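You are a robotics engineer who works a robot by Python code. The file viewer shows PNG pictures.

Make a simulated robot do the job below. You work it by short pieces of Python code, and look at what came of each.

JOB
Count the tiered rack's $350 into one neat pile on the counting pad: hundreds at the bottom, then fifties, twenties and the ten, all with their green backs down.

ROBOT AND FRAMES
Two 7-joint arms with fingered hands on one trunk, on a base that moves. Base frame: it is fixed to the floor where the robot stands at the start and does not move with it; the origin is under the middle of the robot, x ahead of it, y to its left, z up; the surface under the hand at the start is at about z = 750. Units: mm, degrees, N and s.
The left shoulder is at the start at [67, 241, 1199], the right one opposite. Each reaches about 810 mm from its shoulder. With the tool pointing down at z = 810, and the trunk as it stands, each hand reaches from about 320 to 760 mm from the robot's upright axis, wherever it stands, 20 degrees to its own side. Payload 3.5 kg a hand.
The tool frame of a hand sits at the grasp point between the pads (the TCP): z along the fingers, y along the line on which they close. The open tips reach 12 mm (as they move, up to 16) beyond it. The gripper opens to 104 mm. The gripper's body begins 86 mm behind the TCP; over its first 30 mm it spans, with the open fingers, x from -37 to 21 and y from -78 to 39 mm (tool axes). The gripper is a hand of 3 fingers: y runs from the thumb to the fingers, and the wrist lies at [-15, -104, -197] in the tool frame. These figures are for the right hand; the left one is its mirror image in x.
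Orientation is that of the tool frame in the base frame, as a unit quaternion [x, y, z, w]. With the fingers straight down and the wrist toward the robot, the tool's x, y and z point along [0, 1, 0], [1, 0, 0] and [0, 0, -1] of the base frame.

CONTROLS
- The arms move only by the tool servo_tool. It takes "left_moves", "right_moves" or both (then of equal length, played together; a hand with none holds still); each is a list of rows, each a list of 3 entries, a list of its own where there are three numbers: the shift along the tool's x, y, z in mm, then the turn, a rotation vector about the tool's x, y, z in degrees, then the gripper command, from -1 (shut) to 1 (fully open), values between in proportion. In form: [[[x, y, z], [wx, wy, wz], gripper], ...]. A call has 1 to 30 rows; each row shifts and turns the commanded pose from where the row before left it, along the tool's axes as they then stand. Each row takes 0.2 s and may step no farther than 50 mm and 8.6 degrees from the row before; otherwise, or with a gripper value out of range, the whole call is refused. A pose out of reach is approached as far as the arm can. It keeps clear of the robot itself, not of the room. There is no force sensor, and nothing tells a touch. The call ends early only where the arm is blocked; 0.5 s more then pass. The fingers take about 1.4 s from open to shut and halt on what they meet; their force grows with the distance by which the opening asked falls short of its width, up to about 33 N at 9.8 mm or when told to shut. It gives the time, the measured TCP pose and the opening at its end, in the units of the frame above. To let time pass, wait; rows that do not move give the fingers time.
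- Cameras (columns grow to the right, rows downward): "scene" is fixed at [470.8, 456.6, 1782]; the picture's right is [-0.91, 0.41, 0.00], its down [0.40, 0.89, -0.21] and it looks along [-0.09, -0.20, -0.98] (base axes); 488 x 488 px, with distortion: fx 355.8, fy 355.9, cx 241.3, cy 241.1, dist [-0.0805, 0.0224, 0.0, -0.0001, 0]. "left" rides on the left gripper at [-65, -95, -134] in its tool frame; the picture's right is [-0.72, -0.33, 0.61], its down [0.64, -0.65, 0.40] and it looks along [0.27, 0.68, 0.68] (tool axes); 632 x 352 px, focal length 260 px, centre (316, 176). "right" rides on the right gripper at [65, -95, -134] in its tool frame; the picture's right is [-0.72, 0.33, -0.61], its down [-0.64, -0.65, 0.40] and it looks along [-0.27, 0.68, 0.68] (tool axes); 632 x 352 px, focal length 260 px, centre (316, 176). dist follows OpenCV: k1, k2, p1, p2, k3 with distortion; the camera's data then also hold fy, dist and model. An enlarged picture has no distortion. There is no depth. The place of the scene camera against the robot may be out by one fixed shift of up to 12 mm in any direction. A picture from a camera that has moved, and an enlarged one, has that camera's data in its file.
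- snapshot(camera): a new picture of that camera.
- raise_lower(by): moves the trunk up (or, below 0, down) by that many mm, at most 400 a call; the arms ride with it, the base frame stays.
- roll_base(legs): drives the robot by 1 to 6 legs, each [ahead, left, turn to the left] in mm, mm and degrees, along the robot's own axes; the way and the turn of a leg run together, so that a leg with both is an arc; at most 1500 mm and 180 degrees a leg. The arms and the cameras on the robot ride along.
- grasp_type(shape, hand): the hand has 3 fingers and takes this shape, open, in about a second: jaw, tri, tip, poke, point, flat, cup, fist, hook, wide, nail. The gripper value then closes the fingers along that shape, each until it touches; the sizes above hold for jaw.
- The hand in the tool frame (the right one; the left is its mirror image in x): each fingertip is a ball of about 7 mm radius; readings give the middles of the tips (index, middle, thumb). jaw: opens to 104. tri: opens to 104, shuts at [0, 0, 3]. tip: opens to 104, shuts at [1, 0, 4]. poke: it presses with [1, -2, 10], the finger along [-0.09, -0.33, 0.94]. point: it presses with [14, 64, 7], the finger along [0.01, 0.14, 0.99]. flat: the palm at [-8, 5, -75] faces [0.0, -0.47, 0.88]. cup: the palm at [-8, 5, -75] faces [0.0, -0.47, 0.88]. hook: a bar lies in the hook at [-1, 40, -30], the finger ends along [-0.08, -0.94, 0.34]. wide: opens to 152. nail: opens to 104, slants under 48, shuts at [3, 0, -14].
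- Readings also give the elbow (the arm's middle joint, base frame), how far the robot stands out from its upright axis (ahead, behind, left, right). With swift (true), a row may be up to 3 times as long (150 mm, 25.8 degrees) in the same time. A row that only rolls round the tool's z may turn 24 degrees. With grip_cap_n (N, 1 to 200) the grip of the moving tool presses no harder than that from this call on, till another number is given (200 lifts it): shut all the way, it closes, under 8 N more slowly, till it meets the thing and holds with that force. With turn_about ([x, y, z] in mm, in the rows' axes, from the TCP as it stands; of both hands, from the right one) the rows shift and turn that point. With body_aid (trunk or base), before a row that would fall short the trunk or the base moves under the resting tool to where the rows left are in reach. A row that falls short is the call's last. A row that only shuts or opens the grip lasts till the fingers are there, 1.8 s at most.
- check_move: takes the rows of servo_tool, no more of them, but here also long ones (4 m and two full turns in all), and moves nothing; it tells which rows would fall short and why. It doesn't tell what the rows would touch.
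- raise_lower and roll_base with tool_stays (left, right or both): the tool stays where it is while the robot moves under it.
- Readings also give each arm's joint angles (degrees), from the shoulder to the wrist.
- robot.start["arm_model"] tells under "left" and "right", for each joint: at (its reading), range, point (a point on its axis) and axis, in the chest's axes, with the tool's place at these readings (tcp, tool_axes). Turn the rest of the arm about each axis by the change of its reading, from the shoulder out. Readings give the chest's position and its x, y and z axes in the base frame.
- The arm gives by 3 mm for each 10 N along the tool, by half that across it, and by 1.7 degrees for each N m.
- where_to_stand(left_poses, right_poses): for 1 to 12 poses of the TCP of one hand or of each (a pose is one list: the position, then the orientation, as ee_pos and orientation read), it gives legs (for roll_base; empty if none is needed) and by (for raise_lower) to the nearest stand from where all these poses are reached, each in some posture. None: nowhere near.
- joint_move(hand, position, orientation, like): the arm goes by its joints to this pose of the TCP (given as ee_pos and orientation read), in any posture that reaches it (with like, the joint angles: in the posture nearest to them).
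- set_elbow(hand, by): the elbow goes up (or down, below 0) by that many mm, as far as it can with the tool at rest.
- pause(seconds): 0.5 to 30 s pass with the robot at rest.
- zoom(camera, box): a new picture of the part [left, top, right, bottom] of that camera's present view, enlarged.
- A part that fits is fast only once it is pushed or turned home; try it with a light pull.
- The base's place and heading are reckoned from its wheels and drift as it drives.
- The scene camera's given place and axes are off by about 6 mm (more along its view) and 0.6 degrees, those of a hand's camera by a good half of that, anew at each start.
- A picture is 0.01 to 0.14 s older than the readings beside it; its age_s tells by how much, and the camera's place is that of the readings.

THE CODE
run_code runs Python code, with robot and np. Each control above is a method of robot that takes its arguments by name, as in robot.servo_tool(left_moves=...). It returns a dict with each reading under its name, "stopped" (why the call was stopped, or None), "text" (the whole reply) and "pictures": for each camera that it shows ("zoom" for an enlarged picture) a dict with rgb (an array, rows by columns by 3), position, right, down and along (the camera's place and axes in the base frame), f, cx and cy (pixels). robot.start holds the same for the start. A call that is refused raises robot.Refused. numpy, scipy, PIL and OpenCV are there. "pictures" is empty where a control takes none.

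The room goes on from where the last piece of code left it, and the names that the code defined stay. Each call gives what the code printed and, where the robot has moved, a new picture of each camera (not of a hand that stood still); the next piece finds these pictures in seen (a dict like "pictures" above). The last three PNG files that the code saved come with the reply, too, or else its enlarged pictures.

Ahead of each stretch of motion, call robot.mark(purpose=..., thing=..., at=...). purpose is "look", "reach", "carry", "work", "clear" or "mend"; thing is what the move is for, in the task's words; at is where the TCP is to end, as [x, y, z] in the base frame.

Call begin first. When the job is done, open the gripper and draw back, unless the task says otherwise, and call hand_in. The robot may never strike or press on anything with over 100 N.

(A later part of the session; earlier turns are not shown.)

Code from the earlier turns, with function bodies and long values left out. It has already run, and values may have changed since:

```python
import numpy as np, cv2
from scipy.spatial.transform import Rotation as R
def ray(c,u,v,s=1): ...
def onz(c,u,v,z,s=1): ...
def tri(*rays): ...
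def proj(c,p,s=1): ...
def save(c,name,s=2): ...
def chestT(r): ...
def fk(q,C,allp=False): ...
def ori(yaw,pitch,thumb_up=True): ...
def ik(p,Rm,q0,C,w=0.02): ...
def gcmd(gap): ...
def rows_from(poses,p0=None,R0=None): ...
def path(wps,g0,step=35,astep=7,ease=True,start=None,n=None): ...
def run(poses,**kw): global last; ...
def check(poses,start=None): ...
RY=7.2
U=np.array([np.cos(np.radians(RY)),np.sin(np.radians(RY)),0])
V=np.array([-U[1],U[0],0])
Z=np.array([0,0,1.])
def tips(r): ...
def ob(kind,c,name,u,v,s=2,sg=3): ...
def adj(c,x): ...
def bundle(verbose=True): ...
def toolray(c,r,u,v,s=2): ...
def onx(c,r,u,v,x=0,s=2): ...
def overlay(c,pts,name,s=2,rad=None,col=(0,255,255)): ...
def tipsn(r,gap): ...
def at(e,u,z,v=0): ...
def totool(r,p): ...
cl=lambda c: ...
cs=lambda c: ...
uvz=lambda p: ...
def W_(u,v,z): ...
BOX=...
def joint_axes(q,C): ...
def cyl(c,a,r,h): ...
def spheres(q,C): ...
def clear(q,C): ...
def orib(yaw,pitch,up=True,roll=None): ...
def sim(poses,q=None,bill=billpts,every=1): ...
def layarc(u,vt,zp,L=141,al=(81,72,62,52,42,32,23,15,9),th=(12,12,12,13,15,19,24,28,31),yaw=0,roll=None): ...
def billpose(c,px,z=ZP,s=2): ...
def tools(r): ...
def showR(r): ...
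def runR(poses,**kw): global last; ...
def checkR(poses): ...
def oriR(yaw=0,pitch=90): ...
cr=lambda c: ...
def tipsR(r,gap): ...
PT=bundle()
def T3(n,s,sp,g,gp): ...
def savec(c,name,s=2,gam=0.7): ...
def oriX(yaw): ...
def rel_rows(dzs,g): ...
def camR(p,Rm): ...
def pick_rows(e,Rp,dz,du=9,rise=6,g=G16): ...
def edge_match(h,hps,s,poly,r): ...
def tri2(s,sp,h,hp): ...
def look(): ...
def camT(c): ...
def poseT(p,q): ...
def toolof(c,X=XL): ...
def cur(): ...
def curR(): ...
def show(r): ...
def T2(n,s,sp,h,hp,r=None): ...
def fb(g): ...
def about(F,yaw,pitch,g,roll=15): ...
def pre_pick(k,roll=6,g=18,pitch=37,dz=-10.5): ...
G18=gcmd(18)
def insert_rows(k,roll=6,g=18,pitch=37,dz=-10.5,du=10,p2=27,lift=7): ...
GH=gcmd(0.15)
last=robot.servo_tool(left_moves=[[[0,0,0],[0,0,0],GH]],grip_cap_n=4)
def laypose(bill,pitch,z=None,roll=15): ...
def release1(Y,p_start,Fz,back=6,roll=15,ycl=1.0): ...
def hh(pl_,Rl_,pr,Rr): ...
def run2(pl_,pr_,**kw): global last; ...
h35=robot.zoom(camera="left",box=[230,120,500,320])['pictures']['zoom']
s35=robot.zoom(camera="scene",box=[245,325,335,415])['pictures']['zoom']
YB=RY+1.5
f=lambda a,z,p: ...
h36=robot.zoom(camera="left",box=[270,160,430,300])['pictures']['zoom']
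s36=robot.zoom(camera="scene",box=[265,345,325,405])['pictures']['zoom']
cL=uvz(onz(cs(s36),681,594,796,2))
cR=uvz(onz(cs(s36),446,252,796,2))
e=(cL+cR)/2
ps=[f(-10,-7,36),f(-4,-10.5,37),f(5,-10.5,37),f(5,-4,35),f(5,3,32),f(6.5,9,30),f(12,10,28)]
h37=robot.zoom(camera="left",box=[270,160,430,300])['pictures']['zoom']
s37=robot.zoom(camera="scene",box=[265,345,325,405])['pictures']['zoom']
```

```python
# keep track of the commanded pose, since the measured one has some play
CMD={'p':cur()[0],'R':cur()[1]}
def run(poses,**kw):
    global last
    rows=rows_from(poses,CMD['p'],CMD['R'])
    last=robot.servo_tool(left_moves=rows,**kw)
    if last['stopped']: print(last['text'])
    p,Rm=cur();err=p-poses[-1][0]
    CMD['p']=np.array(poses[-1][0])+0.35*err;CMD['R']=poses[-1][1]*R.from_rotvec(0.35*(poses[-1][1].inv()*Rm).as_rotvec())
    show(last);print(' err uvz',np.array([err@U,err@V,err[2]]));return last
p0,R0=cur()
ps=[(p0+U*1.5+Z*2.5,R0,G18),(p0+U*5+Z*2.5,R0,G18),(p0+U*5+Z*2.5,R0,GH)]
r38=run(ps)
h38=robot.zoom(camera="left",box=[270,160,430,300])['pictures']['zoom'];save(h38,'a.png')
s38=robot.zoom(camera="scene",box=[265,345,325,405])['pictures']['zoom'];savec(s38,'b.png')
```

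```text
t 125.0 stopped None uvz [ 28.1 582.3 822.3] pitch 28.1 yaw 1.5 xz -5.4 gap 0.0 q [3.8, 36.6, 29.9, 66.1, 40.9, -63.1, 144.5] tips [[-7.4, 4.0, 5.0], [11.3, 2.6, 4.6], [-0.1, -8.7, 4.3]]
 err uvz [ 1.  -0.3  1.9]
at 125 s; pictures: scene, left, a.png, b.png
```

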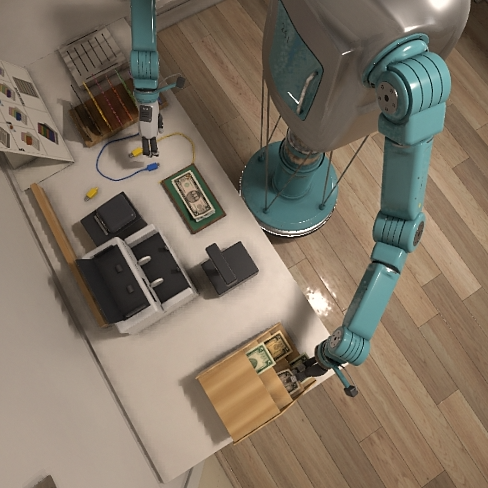

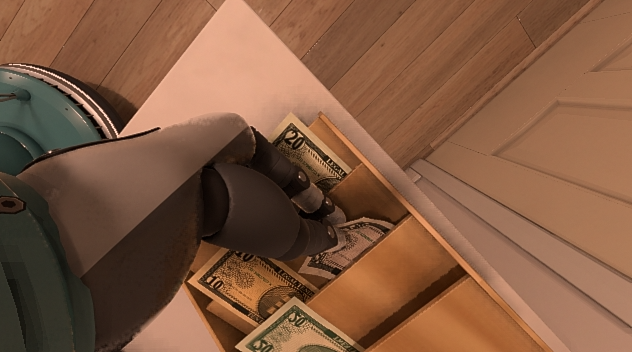

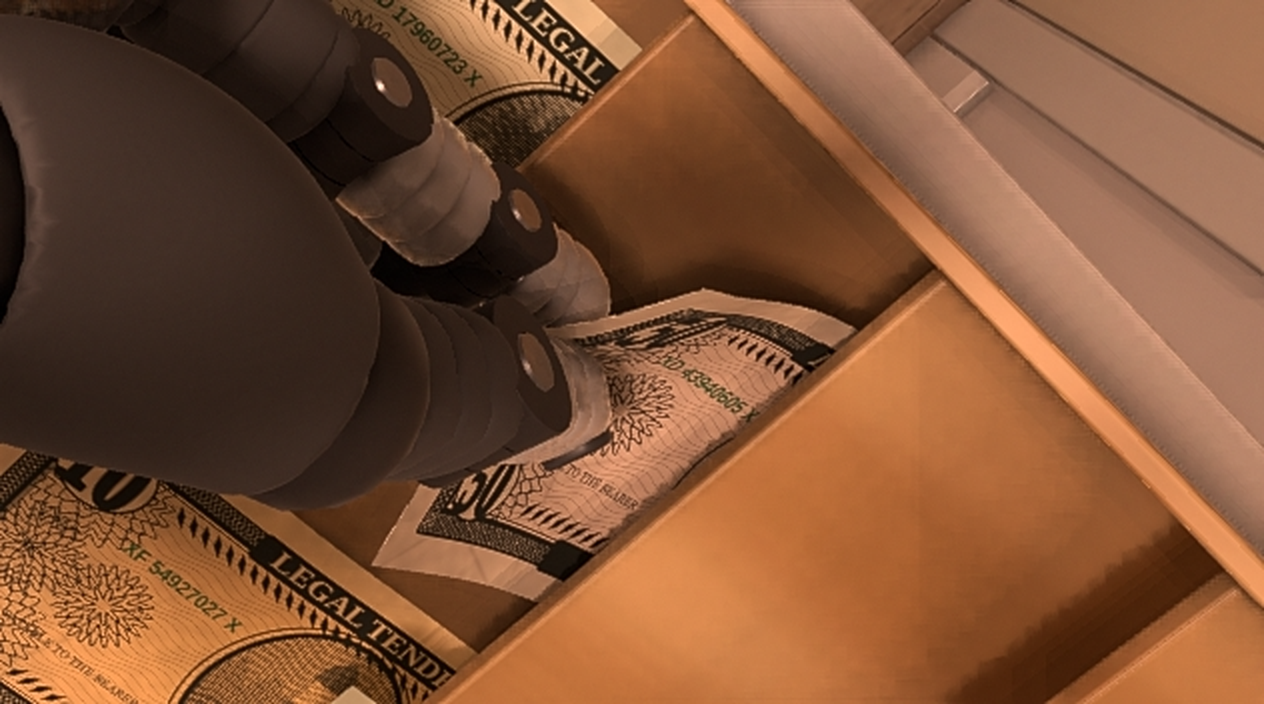

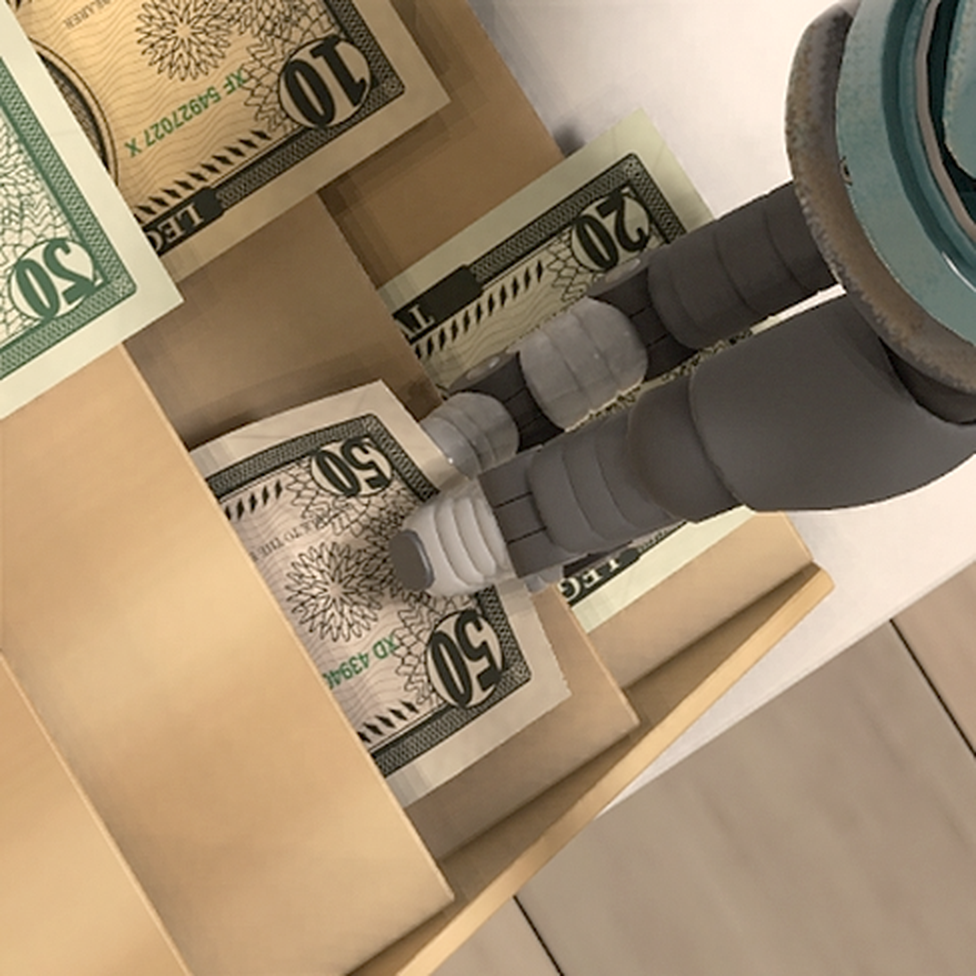

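```python
robot.mark(purpose="carry",thing="fifty from the second tier",at=[float(x) for x in W_(0,62,804)])
ps=path([(W_(-35,581,821),orib(YB,26,True,6),GH),(W_(-92,579,836),orib(YB,24,True,7),GH),(W_(-105,565,895),orib(RY-5,24,True,9),GH)],GH,step=26,start=(CMD['p'],CMD['R']))
r39=run(ps)
h39=robot.zoom(camera="left",box=[230,120,600,352])['pictures']['zoom'];save(h39,'a.png')
s39=robot.zoom(camera="scene",box=[255,310,375,430])['pictures']['zoom'];save(s39,'b.png')
```

```text
t 127.3 stopped None uvz [-103.7  565.7  895.5] pitch 23.9 yaw -5.0 xz -8.2 gap 0.0 q [-28.8, 28.2, 52.1, 100.4, 55.2, -69.0, 137.9] tips [[-7.3, 2.8, 4.8], [11.3, 2.6, 4.6], [-0.1, -8.7, 4.3]]
 err uvz [1.4 0.3 0.2]
at 128 s; pictures: scene, left, a.png, b.png
```

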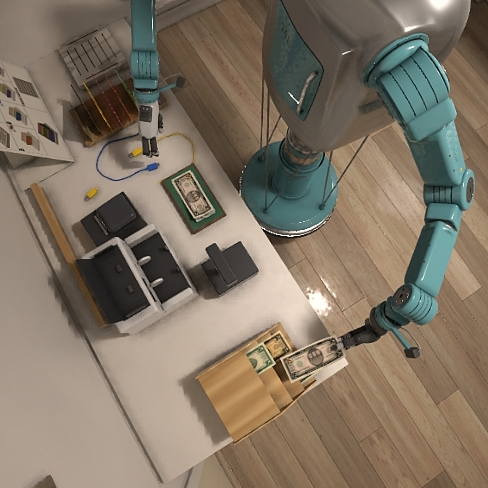

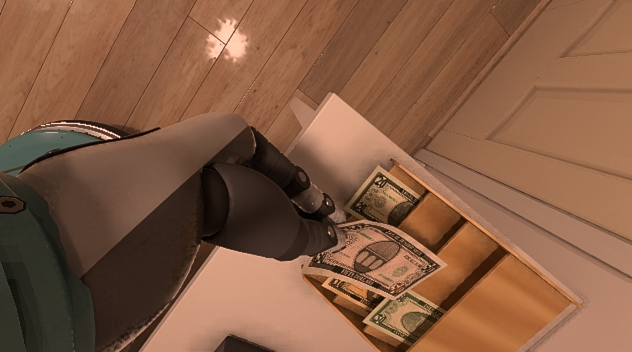

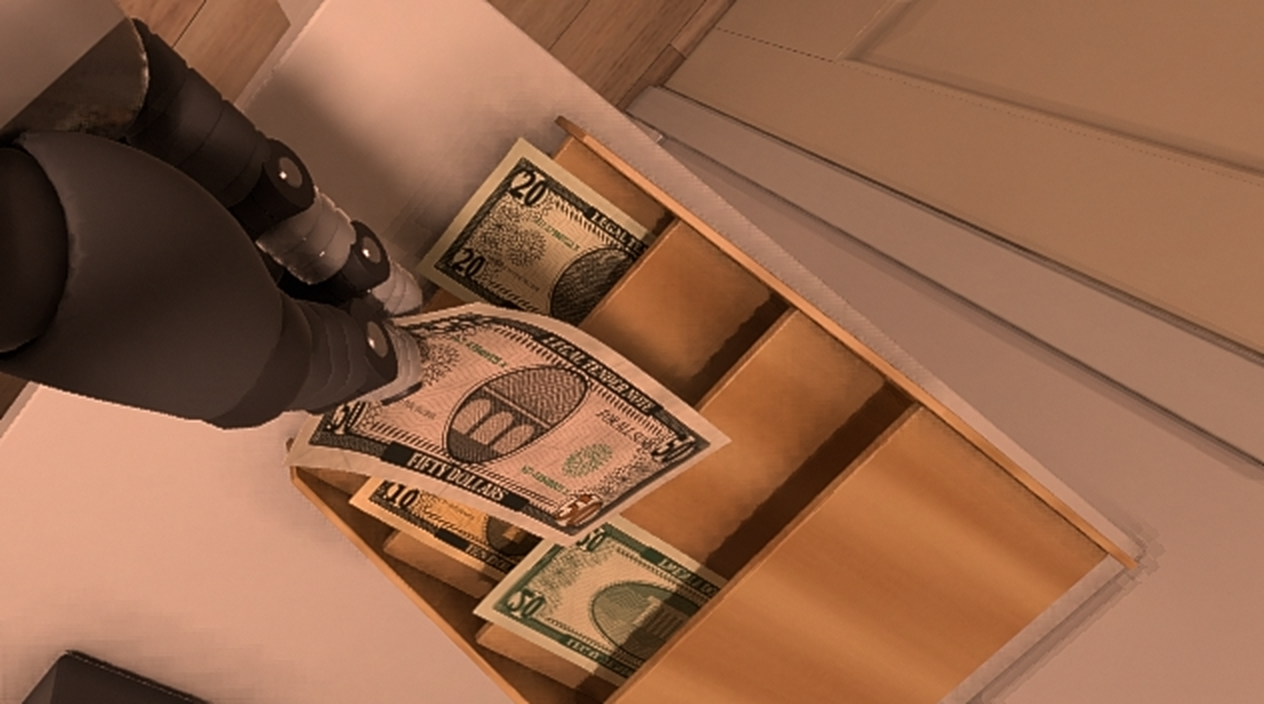

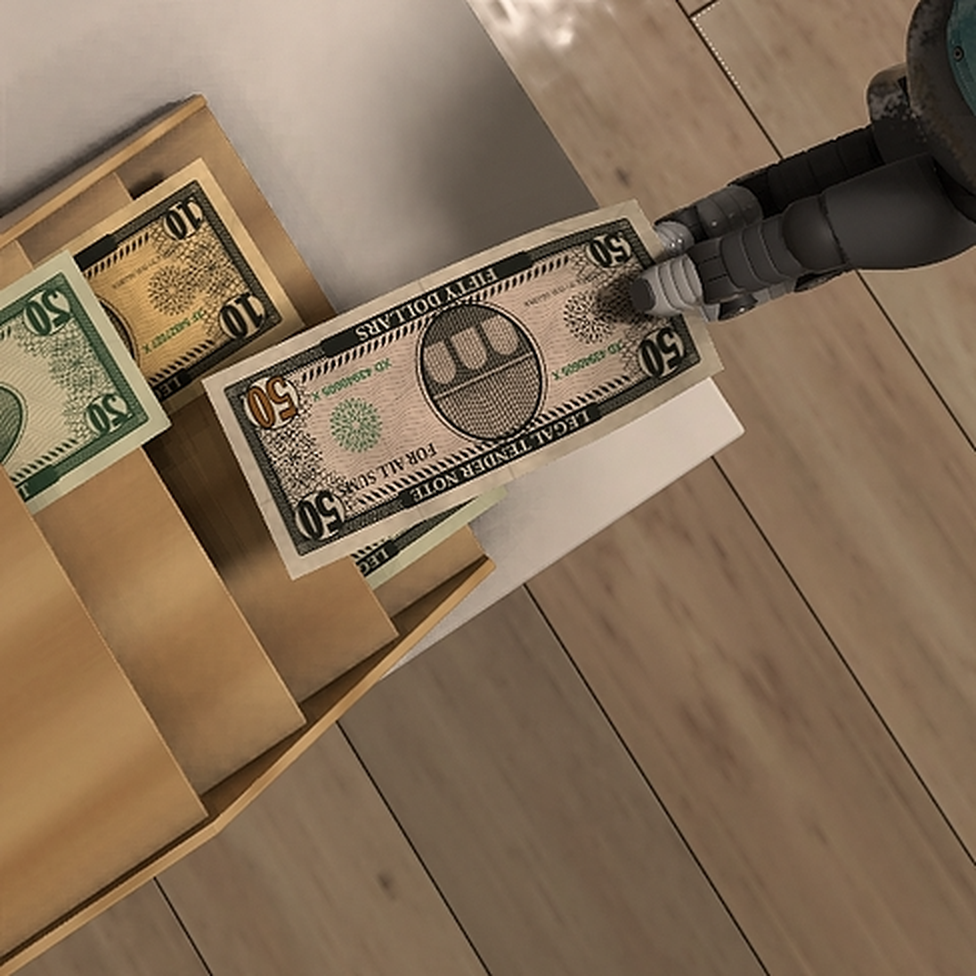

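```python
b4=[T2('tip L',s39,(292,580),h39,(731,441)),T2('tip R',s39,(201,378),h39,(567,547)),T2('held R',s39,(637,199),h39,(287,463)),T2('held L',s39,(723,368),h39,(478,303))]
TIP=np.array([-1.3,-84.]);PYAW=-0.5;ZT=770
pl,Rl,Yl=laypose(b4,25,None,8)
st=lambda:(CMD['p'],CMD['R'])
ps=path([(W_(-112,490,932),orib(RY-45,23,True,9),GH),(W_(-115,370,928),orib(RY-78,23,True,9),GH),(W_(-92,190,912),orib(RY-86,24,True,8),GH),(W_(-22,66,878),Rl,GH)],GH,step=38,astep=8,start=st())
sim(ps,bill=b4,every=2)
ck=robot.check_move(left_moves=rows_from(ps,*st()))['text'];print(ck)
```

```text
tip L [ 45.4 581.3 856.7] [0.4, 0.4] tool [-31.9 -19.5 150.1]
tip R [ 36.2 516.2 847.4] [0.1, 0.1] tool [ 34.4 -19.8 150.6]
held R [-104.9  534.8  909.6] [0.8, 0.8] tool [ 28.  -18.2  -4.7]
held L [-98.  587.8 915.3] [0.1, 0.1] tool [-25.6 -16.1  -4.8]
yaw corr 2.4 tcp [ -3.4  60.4 816.1] tip z 770.0 corners dz 8.3
0 [-105.   561.   900.9] [-30.  29.  53. 100.  59. -70. 134.] 0.0 (np.float64(95.8), 'fing', 'rackL') bill 50 [ 37.8 534.2 857.7]
2 [-107.7  536.   920.7] [-33.  33.  55.  99.  69. -75. 119.] 0.0 (np.float64(118.2), 'fing', 'rackR') bill 12 [ 22.7 471.2 878.5]
4 [-111.   501.1  931.4] [-34.  36.  54.  99.  76. -80. 106.] 0.0 (np.float64(109.0), 'fing', 'rackR') bill 37 [ -2.9 403.1 890.1]
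6 [-114.   455.6  931.4] [-33.  38.  50. 100.  80. -83.  96.] 0.0 (np.float64(98.2), 'fing', 'rackR') bill 61 [-36.6 331.9 890.3]
8 [-115.1  394.2  929.1] [-32.  41.  43. 104.  82. -86.  90.] 0.0 (np.float64(96.9), 'fing', 'rackR') bill 65 [-74.4 254.  888. ]
10 [-113.2  326.1  925.5] [-29.  41.  34. 112.  79. -85.  94.] 0.0 (np.float64(105.2), 'fing', 'dbase') bill 64 [-92.1 181.9 883.8]
12 [-104.3  248.6  919. ] [-23.  40.  21. 120.  71. -84. 104.] 0.0 (np.float64(80.3), 'fing', 'dbase') bill 107 [-91.5 103.7 876.3]
14 [-87.9 176.6 909.8] [-12.  37.   6. 122.  62. -85. 112.] 0.0 (np.float64(62.6), 'fing', 'dbase') bill 94 [-82.1  31.6 866. ]
16 [-55.4 111.7 893.8] [  1.  30.  -7. 116.  52. -87. 117.] 0.0 (np.float64(55.5), 'fing', 'dbase') bill 106 [-51.7 -33.  848.7]
18 [-22.  66. 878.] [ 10.  23. -15. 107.  46. -86. 117.] 0.0 (np.float64(42.5), 'back', 'panel') bill 124 [-19.9 -78.4 831.9]
every row is in reach
left fingertips at the last pose, as now bent (base frame): [[422.0, 137.0, 875.0], [404.0, 135.0, 873.0], [414.0, 132.0, 884.0]]
at 128 s; pictures: scene
```

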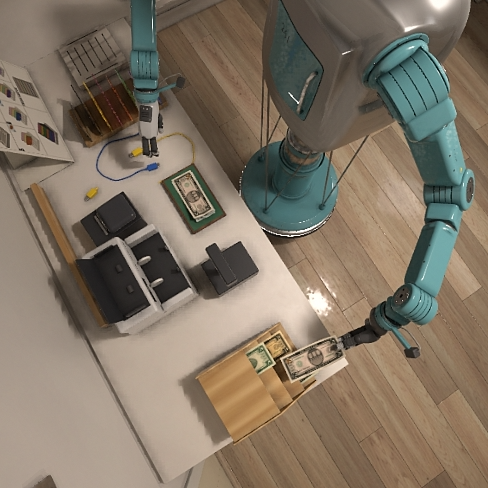

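```python
RO=4
pl,Rl,Yl=laypose(b4,25,None,RO)
ps=path([(W_(-112,490,935),orib(RY-45,23,True,8),GH),(W_(-115,370,928),orib(RY-78,23,True,7),GH),(W_(-92,190,912),orib(RY-86,24,True,5),GH),(W_(-22,64,878),Rl,GH)],GH,step=38,astep=8,start=st())
q=sim(ps,bill=b4,every=6);sim([(pl,Rl,GH),(pl+V*3-Z*12,orib(Yl,28,True,RO),GH)],q,bill=[])
r40=run(ps);s40,h40,g40=look()
```

```text
yaw corr 0.7 tcp [ -0.5  60.5 815.9] tip z 770.0 corners dz 4.1
0 [-105.   561.   901.5] [-30.  29.  53. 100.  59. -70. 134.] 0.0 (np.float64(96.0), 'fing', 'rackL') bill 50 [ 37.8 534.2 858.3]
6 [-114.1  454.2  933.7] [-33.  39.  50. 100.  81. -84.  97.] 0.0 (np.float64(99.6), 'fing', 'rackR') bill 60 [-37.1 330.2 892.6]
12 [-103.9  246.3  918.5] [-21.  41.  20. 120.  71. -85. 107.] 0.0 (np.float64(80.2), 'fing', 'dbase') bill 106 [-90.4 101.4 875.9]
18 [-22.  64. 878.] [ 12.  24. -16. 105.  49. -88. 119.] 0.0 (np.float64(40.7), 'flange', 'panel') bill 123 [-22.8 -80.5 832.1]
0 [ -0.5  60.5 815.9] [ 15.  20. -18.  89.  47. -79. 111.] 0.0 (np.float64(2.7), 'wrist', 'panel') bill 0 
1 [ -0.5  63.5 803.9] [ 15.  20. -20.  88.  44. -79. 111.] 0.0 (np.float64(1.7), 'wrist', 'panel') bill 0 
t 131.8 stopped None uvz [-23.   64.  878.9] pitch 25.1 yaw -89.4 xz -3.6 gap 0.0 q [13.4, 26.9, -19.0, 105.4, 51.3, -86.1, 121.5] tips [[-6.6, 2.0, 4.1], [11.3, 2.6, 4.6], [0.5, -8.2, 3.8]]
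 err uvz [-0.4  0.9  1.8]
at 132 s; pictures: scene, left, a.png, b.png, c.png
```

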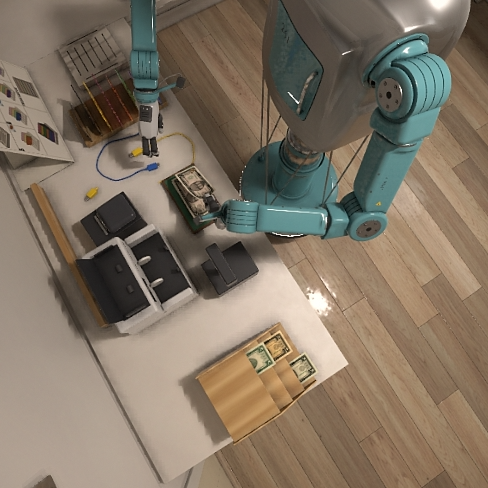

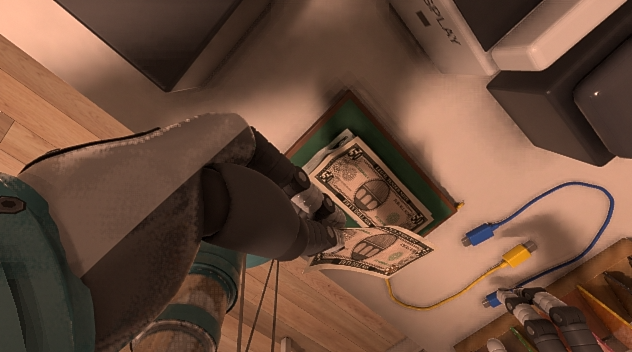

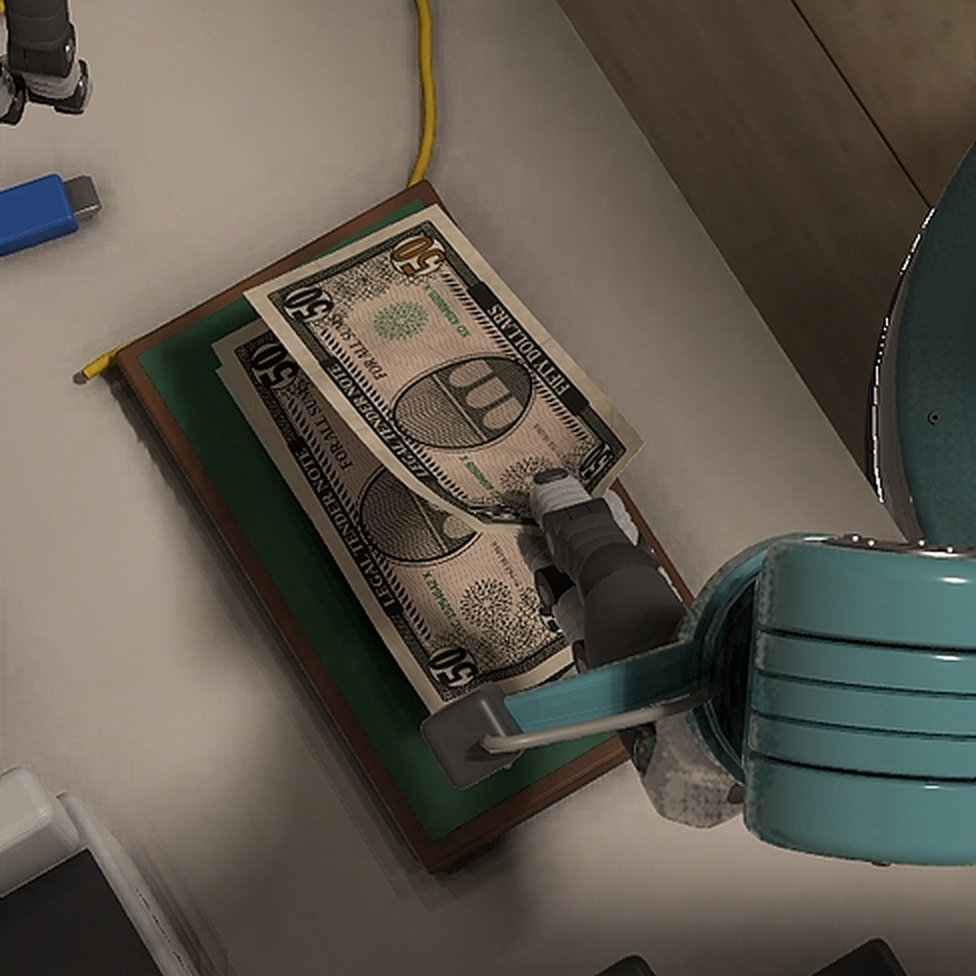

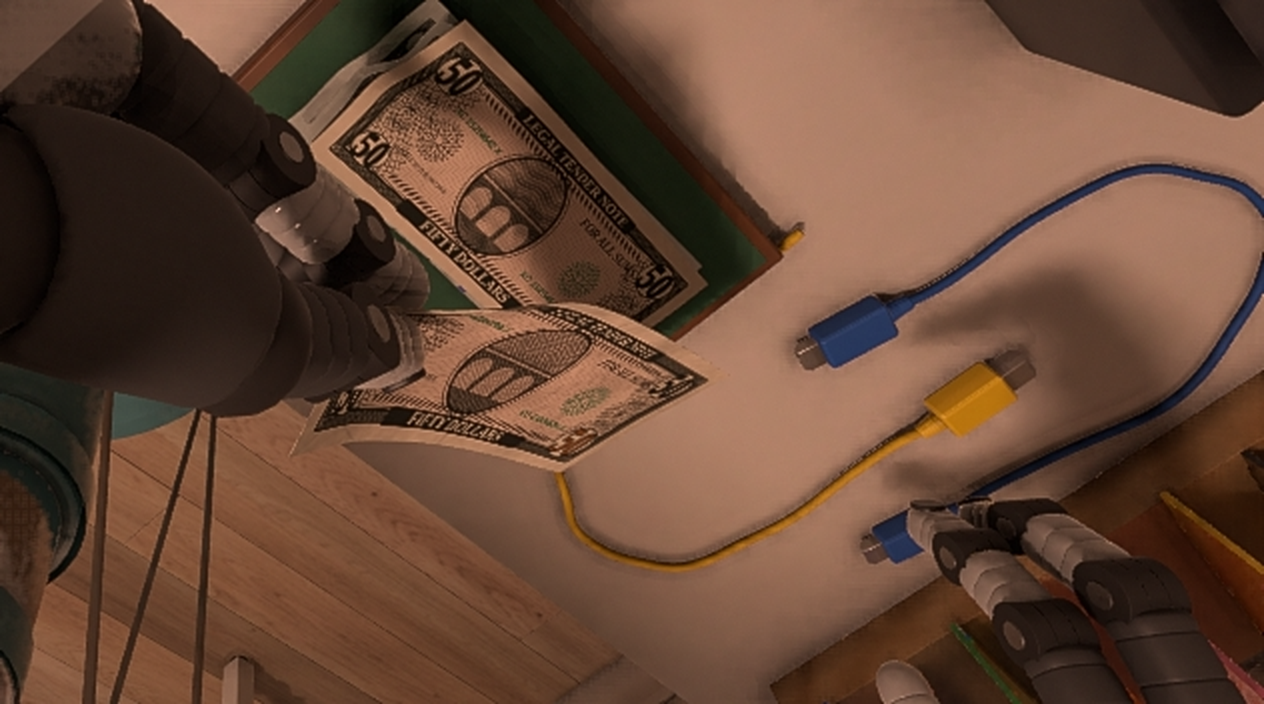

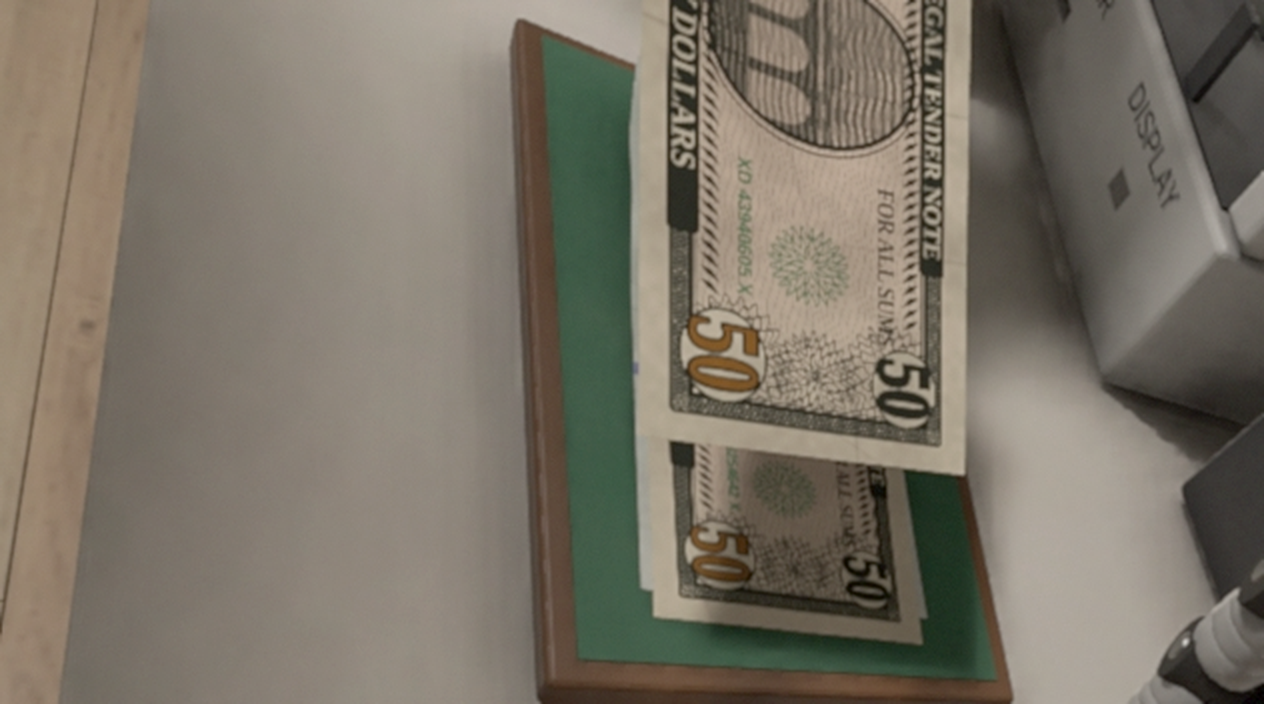

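```python
b4=[T2('tip back',s40,(243,293),h40,(727,381)),T2('tip front',s40,(438,203),h40,(560,472)),T2('held front',s40,(644,441),h40,(290,455)),T2('held back',s40,(478,527),h40,(497,310))]
T3('tip back',s40,(243,293),g40,(965,475));T3('tip front',s40,(438,203),g40,(635,434))
for ro in (4,10,15):
  for pt in (22,):
    pl,Rl,Yl=laypose(b4,pt,None,ro);lo_=pl+V*5;lo_[2]=804
    sim([(pl,Rl,GH),(lo_,orib(Yl,28,True,ro),GH)],bill=[])
```

```text
tip back [ 14.8 -74.8 820.9] [1.7, 1.7] tool [-36.   -3.4 151.9]
tip front [-50.3 -73.7 810.5] [0.7, 0.7] tool [ 29.6   2.3 154.6]
held front [-52.9  57.  893.1] [1.3, 1.3] tool [ 29.5 -17.3   1.2]
held back [ -0.6  54.3 895.2] [0.4, 0.4] tool [-22.9 -17.    3.4]
tip back [ 16.1 -75.  820. ] [0.4, 0.4]
tip front [-50.1 -73.8 810.7] [0.4, 0.4]
yaw corr 0.6 tcp [ -6.   58.4 826.7] tip z 770.0 corners dz 10.6
0 [ -6.   58.4 826.7] [ 14.  23. -20.  91.  52. -77. 112.] 0.0 (np.float64(8.7), 'wrist', 'panel') bill 0 
1 [ -6.   63.4 804. ] [ 15.  23. -23.  89.  46. -77. 114.] 0.0 (np.float64(6.0), 'wrist', 'panel') bill 0 
yaw corr 2.9 tcp [-11.6  58.2 826.4] tip z 770.0 corners dz 16.8
0 [-11.6  58.2 826.4] [ 10.  24. -20.  96.  49. -72. 111.] 0.0 (np.float64(27.3), 'wrist', 'panel') bill 0 
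1 [-11.6  63.2 804. ] [ 12.  24. -23.  94.  43. -73. 113.] 0.0 (np.float64(23.8), 'wrist', 'panel') bill 0 
yaw corr 4.9 tcp [-16.4  57.8 826.1] tip z 770.0 corners dz 21.9
0 [-16.4  57.8 826.1] [  7.  25. -20.  99.  46. -67. 110.] 0.0 (np.float64(36.7), 'cam', 'panel') bill 0 
1 [-16.4  62.8 804. ] [  8.  24. -23.  97.  40. -69. 113.] 0.0 (np.float64(32.9), 'back', 'dbase') bill 0
at 132 s; pictures: none, as the robot has not moved
```

```python
print(b4)
p,R=cur()[:2]
print(uvz(p))
r_=look()
```

```text
[array([-36. ,  -3.4, 151.9]), array([ 29.6,   2.3, 154.6]), array([ 29.5, -17.3,   1.2]), array([-22.9, -17. ,   3.4])]
[-22.4  64.9 879.8]
at 132 s; pictures: a.png, b.png, c.png
```

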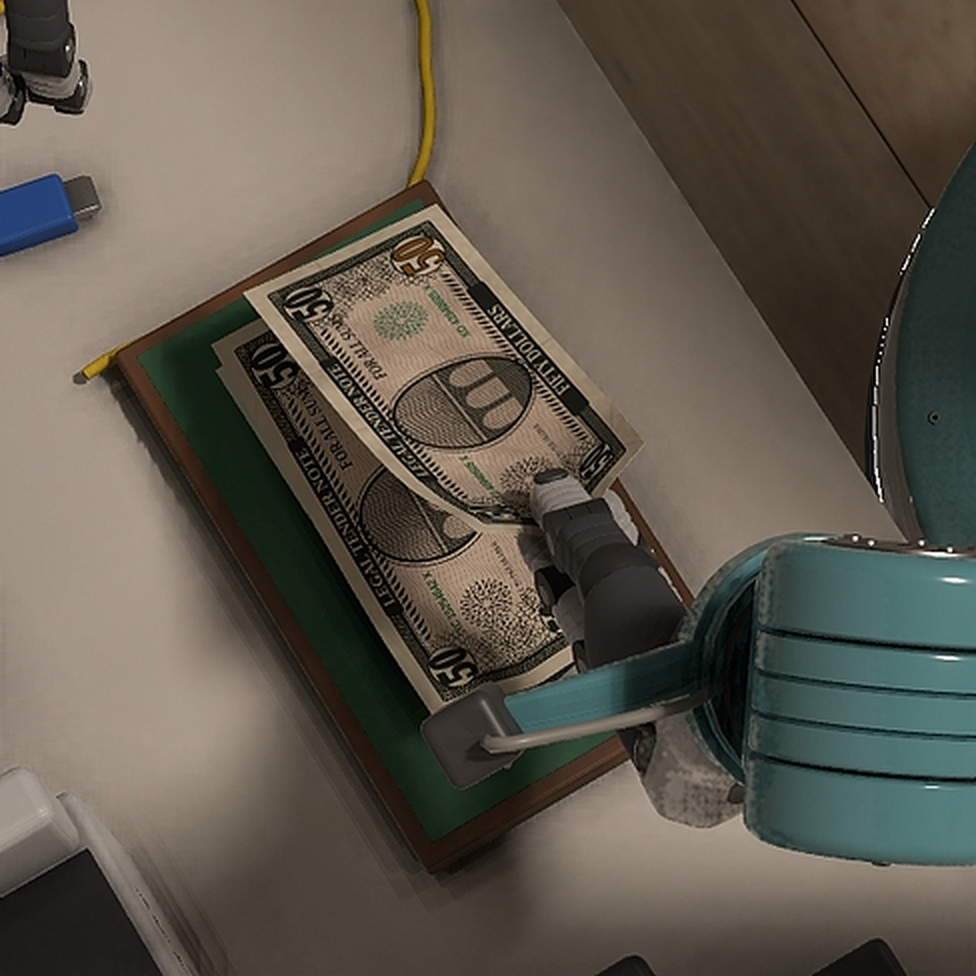

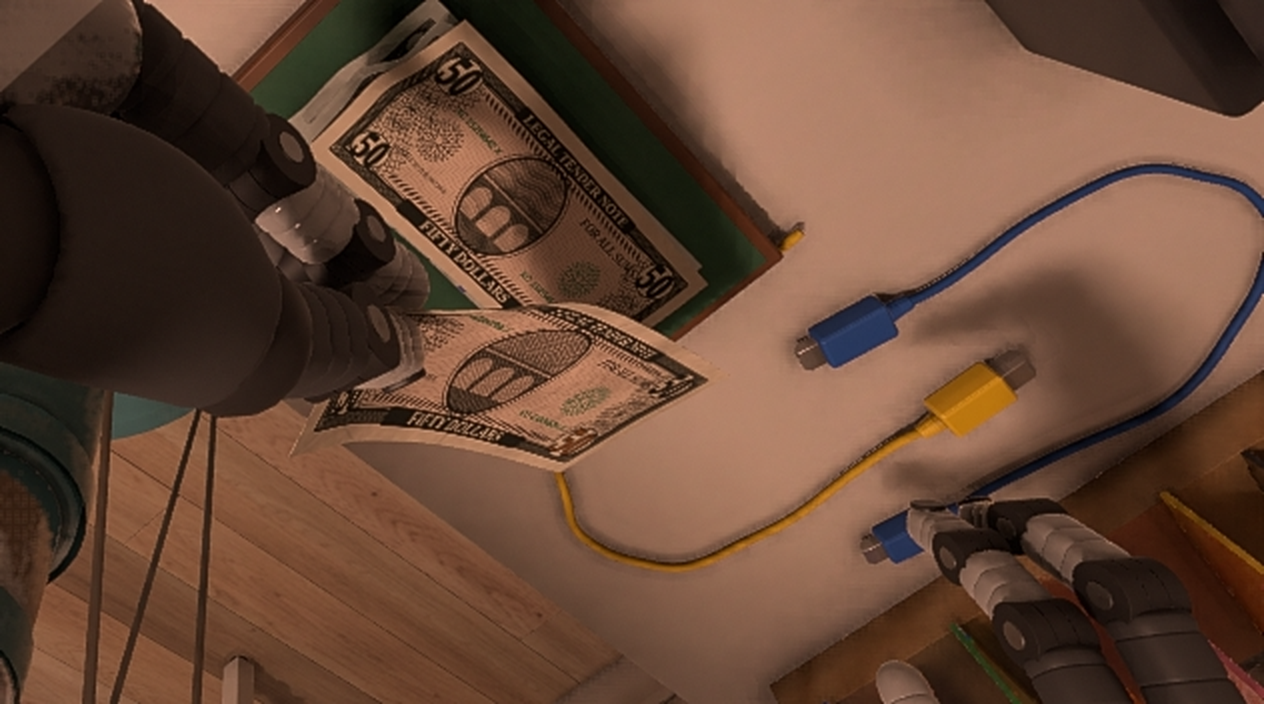

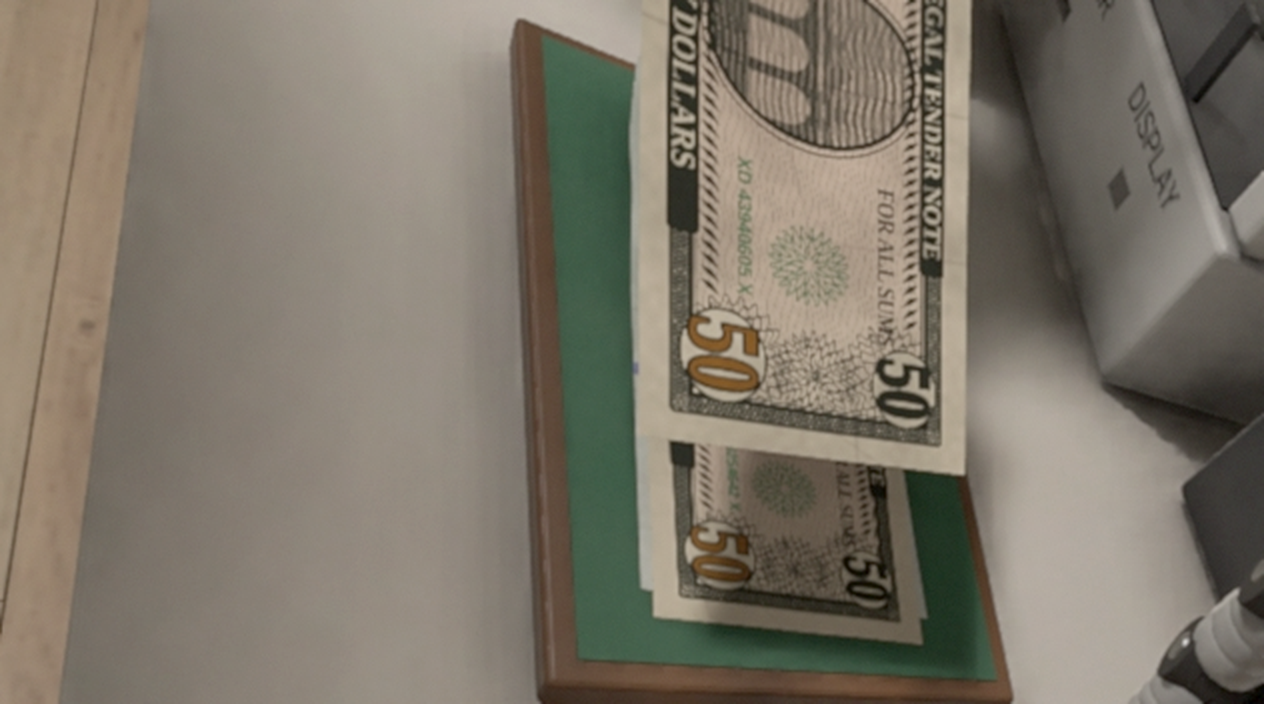

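```python
print(BOX)
print(last['text'])
for roll in (4,6,7,8):
    print('roll',roll)
    p,Rm,Y=laypose(b4,22,None,roll)
    print([uvz(p+Rm.apply(c)).round(1) for c in b4])
    p,Rm,Y=laypose(b4,28,804,roll)
    print([uvz(p+Rm.apply(c)).round(1) for c in b4])
```

```text
{'dbase': ([-43, 199, 750], [87, 299, 828]), 'pole': ([30, 235, 820], [54, 262, 915]), 'panel': ([26, 198, 912], [57, 301, 961]), 'counter': ([125, 15, 750], [350, 270, 950]), 'rackR': ([-21, 444, 750], [260, 452, 862]), 'rackL': ([-21, 625, 750], [260, 634, 862])}
time: 131.8
left_ee_pos: [414.5, 136.4, 878.9]
left_orientation: [-0.028, 0.843, -0.534, 0.055]
left_finger_gap: 0.0
left_shape: jaw
left_fingertips: [[-6.6, 2.0, 4.1], [11.3, 2.6, 4.6], [0.5, -8.2, 3.8]]
left_joint angles: [13.4, 26.9, -19.0, 105.4, 51.3, -86.1, 121.5]
left_elbow: [116.5, 367.2, 1013.2]
right_ee_pos: [473.9, -99.7, 851.2]
right_orientation: [0.299, 0.954, -0.001, 0.001]
right_finger_gap: 59.2
right_shape: jaw
right_fingertips: [[6.1, 36.5, 3.9], [-10.8, 37.1, 4.5], [0.5, -36.9, 2.8]]
right_joint angles: [78.3, 34.8, -112.6, 90.9, 61.6, -23.2, 17.8]
right_elbow: [293.3, -391.4, 1196.4]
left joints allow a turn about the tool's z of: [80.0, -90.0]
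trunk travel left (down, up): [-376.0, 378.0]
robot x, y, heading: [-2.0, -3.4, -0.1]
stands out: [531.0, 240.0, 440.0, 465.0]
chest position: [26.6, -0.0, 1280.4]
chest axes: [[0.9972, 0.0, -0.0749], [0.0, 1.0, 0.0], [0.0749, 0.0, 0.9972]]
roll 4
yaw corr 0.6 tcp [ -6.   58.4 826.7] tip z 770.0 corners dz 10.6
[array([ 31.2, -84.3, 775.3]), array([-33.8, -83.7, 764.7]), array([-36.6,  51.2, 840.3]), array([ 15.7,  48.5, 842.6])]
yaw corr 1.6 tcp [ -8.2  51.6 804. ] tip z 732.8 corners dz 10.4
[array([ 31.3, -84.3, 738. ]), array([-33.9, -83.7, 727.6]), array([-38.6,  42.5, 816.9]), array([ 13.7,  40.5, 818.8])]
roll 6
yaw corr 1.4 tcp [ -7.9  58.3 826.6] tip z 770.0 corners dz 12.7
[array([ 31.1, -84.3, 776.3]), array([-33.7, -83.7, 763.7]), array([-38.8,  51.1, 839.2]), array([ 13.3,  48.5, 843.2])]
yaw corr 2.5 tcp [-10.4  51.5 804. ] tip z 732.9 corners dz 12.4
[array([ 31.1, -84.3, 739. ]), array([-33.7, -83.7, 726.7]), array([-41.2,  42.4, 815.9]), array([ 11. ,  40.4, 819.5])]
roll 7
yaw corr 1.8 tcp [ -8.8  58.3 826.5] tip z 770.0 corners dz 13.7
[array([ 31. , -84.3, 776.9]), array([-33.6, -83.7, 763.1]), array([-40. ,  51.1, 838.7]), array([ 12.1,  48.4, 843.5])]
yaw corr 3.0 tcp [-11.6  51.4 804. ] tip z 732.9 corners dz 13.4
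[array([ 31. , -84.3, 739.6]), array([-33.6, -83.7, 726.2]), array([-42.5,  42.3, 815.4]), array([  9.7,  40.3, 819.8])]
roll 8
yaw corr 2.2 tcp [ -9.7  58.3 826.5] tip z 770.0 corners dz 14.7
[array([ 30.8, -84.3, 777.4]), array([-33.4, -83.7, 762.6]), array([-41.1,  51.1, 838.1]), array([ 10.9,  48.4, 843.8])]
yaw corr 3.5 tcp [-12.7  51.4 804. ] tip z 733.0 corners dz 14.4
[array([ 30.9, -84.3, 740.1]), array([-33.5, -83.7, 725.8]), array([-43.8,  42.2, 815. ]), array([  8.3,  40.2, 820.1])]
at 132 s; pictures: none, as the robot has not moved
```

```python
def laypose2(bill,pitch,z=None,roll=6,tipv=None,verbose=True):
    tip=(bill[0]+bill[1])/2;held=(bill[2]+bill[3])/2
    Rm=orib(RY-90,pitch,True,roll);w=Rm.apply(bill[0]-bill[1]);y1=np.degrees(np.arctan2(w@V,w@U))
    c=Rm.apply(held-tip);y2=np.degrees(np.arctan2(-(c@U),c@V))
    yaw=(y1+y2)/2
    Y=RY-90+PYAW-yaw;Rm=orib(Y,pitch,True,roll);t=Rm.apply(tip)
    if z is None: z=ZT-t[2]
    p=W_(TIP[0]-t@U,(TIP[1] if tipv is None else tipv)-t@V,z)
    if verbose: print('y1,y2',round(y1,1),round(y2,1),'corr %.1f'%(PYAW-yaw),'tcp',uvz(p),'held c',uvz(p+Rm.apply(held)),'tip z %.1f'%(z+t[2]))
    return p,Rm,Y
for roll,pitch in ((4,26),(6,26),(8,26),(6,30)):
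    print(roll,pitch)
    p,Rm,Y=laypose2(b4,pitch,None,roll)
    p2=W_(uvz(p)[0],62,804);R2=orib(Y,30,True,roll)
    sim([(p,Rm,GH),((p+p2)/2,R2,GH),(p2,R2,GH)],bill=b4)
```

```text
4 26
y1,y2 -1.8 3.4 corr -1.3 tcp [ -1.3  54.1 836.5] held c [ -6.   44.8 850.6] tip z 770.0
0 [ -1.3  54.1 836.5] [ 18.  23. -23.  92.  49. -81. 114.] 0.0 (np.float64(15.0), 'wrist', 'panel') bill 105 [ -1.3 -84.  770. ]
1 [ -1.3  58.1 820.2] [ 18.  23. -25.  91.  45. -81. 115.] 0.0 (np.float64(15.0), 'wrist', 'panel') bill 105 [ -1.2 -75.1 744.3]
2 [ -1.3  62.  804. ] [ 18.  23. -25.  88.  45. -79. 113.] 0.0 (np.float64(7.8), 'wrist', 'panel') bill 105 [ -1.2 -71.2 728.1]
6 26
y1,y2 -2.7 3.6 corr -1.0 tcp [ -2.   54.2 836.4] held c [ -7.3  44.9 850.4] tip z 770.0
0 [ -2.   54.2 836.4] [ 17.  24. -23.  94.  49. -80. 114.] 0.0 (np.float64(18.1), 'wrist', 'panel') bill 106 [ -1.3 -84.  770. ]
1 [ -2.   58.1 820.2] [ 17.  23. -25.  92.  45. -80. 115.] 0.0 (np.float64(17.6), 'wrist', 'panel') bill 106 [ -1.2 -75.1 744.3]
2 [ -2.  62. 804.] [ 17.  23. -25.  89.  45. -77. 113.] 0.0 (np.float64(7.8), 'wrist', 'panel') bill 106 [ -1.2 -71.2 728.2]
8 26
y1,y2 -3.6 3.9 corr -0.7 tcp [ -2.8  54.2 836.3] held c [ -8.6  45.  850.1] tip z 770.0
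0 [ -2.8  54.2 836.3] [ 16.  24. -23.  95.  48. -78. 113.] 0.0 (np.float64(20.9), 'wrist', 'panel') bill 108 [ -1.3 -84.  770. ]
1 [ -2.8  58.1 820.1] [ 16.  24. -25.  93.  44. -78. 114.] 0.0 (np.float64(19.5), 'wrist', 'panel') bill 108 [ -1.2 -75.2 744.4]
2 [ -2.8  62.  804. ] [ 16.  23. -25.  90.  44. -76. 112.] 0.0 (np.float64(9.3), 'wrist', 'panel') bill 108 [ -1.2 -71.3 728.3]
6 30
y1,y2 -3.4 3.8 corr -0.7 tcp [ -2.8  49.2 845.8] held c [ -8.   38.9 859.2] tip z 770.0
0 [ -2.8  49.2 845.8] [ 18.  23. -25.  97.  45. -84. 119.] 0.0 (np.float64(34.5), 'flange', 'panel') bill 107 [ -1.3 -84.  770. ]
1 [ -2.8  55.6 824.9] [ 17.  23. -25.  93.  45. -80. 116.] 0.0 (np.float64(21.9), 'wrist', 'panel') bill 107 [ -1.3 -77.6 749.1]
2 [ -2.8  62.  804. ] [ 17.  23. -25.  89.  45. -77. 113.] 0.0 (np.float64(8.4), 'wrist', 'panel') bill 107 [ -1.3 -71.2 728.2]
at 132 s; pictures: none, as the robot has not moved
```

```python
RL=6
p,Rm,Yl=laypose2(b4,26,None,RL)
u_=uvz(p)[0]
wps=[(p+np.array([0,0,9])+V*1,Rm,GH),(p,Rm,GH),(W_(u_,57.5,820),orib(Yl,30,True,RL),GH),(W_(u_,62,804),orib(Yl,33,True,RL),GH)]
ps=path(wps[:2],GH,step=20,start=st())+path(wps[2:],GH,step=12,start=(p,Rm))
sim(ps,bill=b4)
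robot.mark(purpose="carry",thing="second fifty",at=[float(x) for x in ps[-1][0]])
run(ps)
r_=look()
```

```text
y1,y2 -2.7 3.6 corr -1.0 tcp [ -2.   54.2 836.4] held c [ -7.3  44.9 850.4] tip z 770.0
0 [-15.2  61.8 872.6] [ 15.  26. -20. 103.  51. -85. 120.] 0.0 (np.float64(35.1), 'flange', 'panel') bill 119 [-11.3 -77.2 808.1]
1 [ -5.4  57.8 859.2] [ 16.  25. -21.  98.  50. -83. 117.] 0.0 (np.float64(26.7), 'flange', 'panel') bill 109 [ -3.1 -80.8 793.8]
2 [ -2.   55.1 844.5] [ 17.  24. -22.  95.  49. -81. 114.] 0.0 (np.float64(22.2), 'flange', 'panel') bill 106 [ -1.3 -83.1 778.2]
3 [ -2.   54.2 836.4] [ 17.  24. -23.  93.  49. -80. 114.] 0.0 (np.float64(18.1), 'wrist', 'panel') bill 106 [ -1.3 -84.  770. ]
4 [ -2.   55.2 830.9] [ 17.  24. -23.  93.  47. -80. 114.] 0.0 (np.float64(17.5), 'wrist', 'panel') bill 106 [ -1.3 -81.4 761.3]
5 [ -2.   57.5 820. ] [ 17.  23. -25.  92.  45. -80. 115.] 0.0 (np.float64(18.0), 'wrist', 'panel') bill 106 [ -1.2 -75.7 744.2]
6 [ -2.   60.4 809.3] [ 18.  23. -26.  91.  43. -79. 115.] 0.0 (np.float64(17.7), 'wrist', 'panel') bill 106 [ -1.2 -70.1 728.9]
7 [ -2.  62. 804.] [ 18.  23. -26.  90.  42. -79. 115.] 0.0 (np.float64(18.1), 'wrist', 'panel') bill 106 [ -1.1 -67.1 721.3]
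t 133.9 stopped None uvz [ -2.   62.6 805.1] pitch 32.5 yaw -91.2 xz -5.0 gap 0.0 q [17.6, 22.7, -25.8, 90.0, 42.2, -79.2, 114.2] tips [[-6.6, 2.0, 4.1], [11.3, 2.6, 4.6], [0.5, -8.2, 3.8]]
 err uvz [0.6 0.1 1.3]
at 134 s; pictures: scene, left, a.png, b.png, c.png
```

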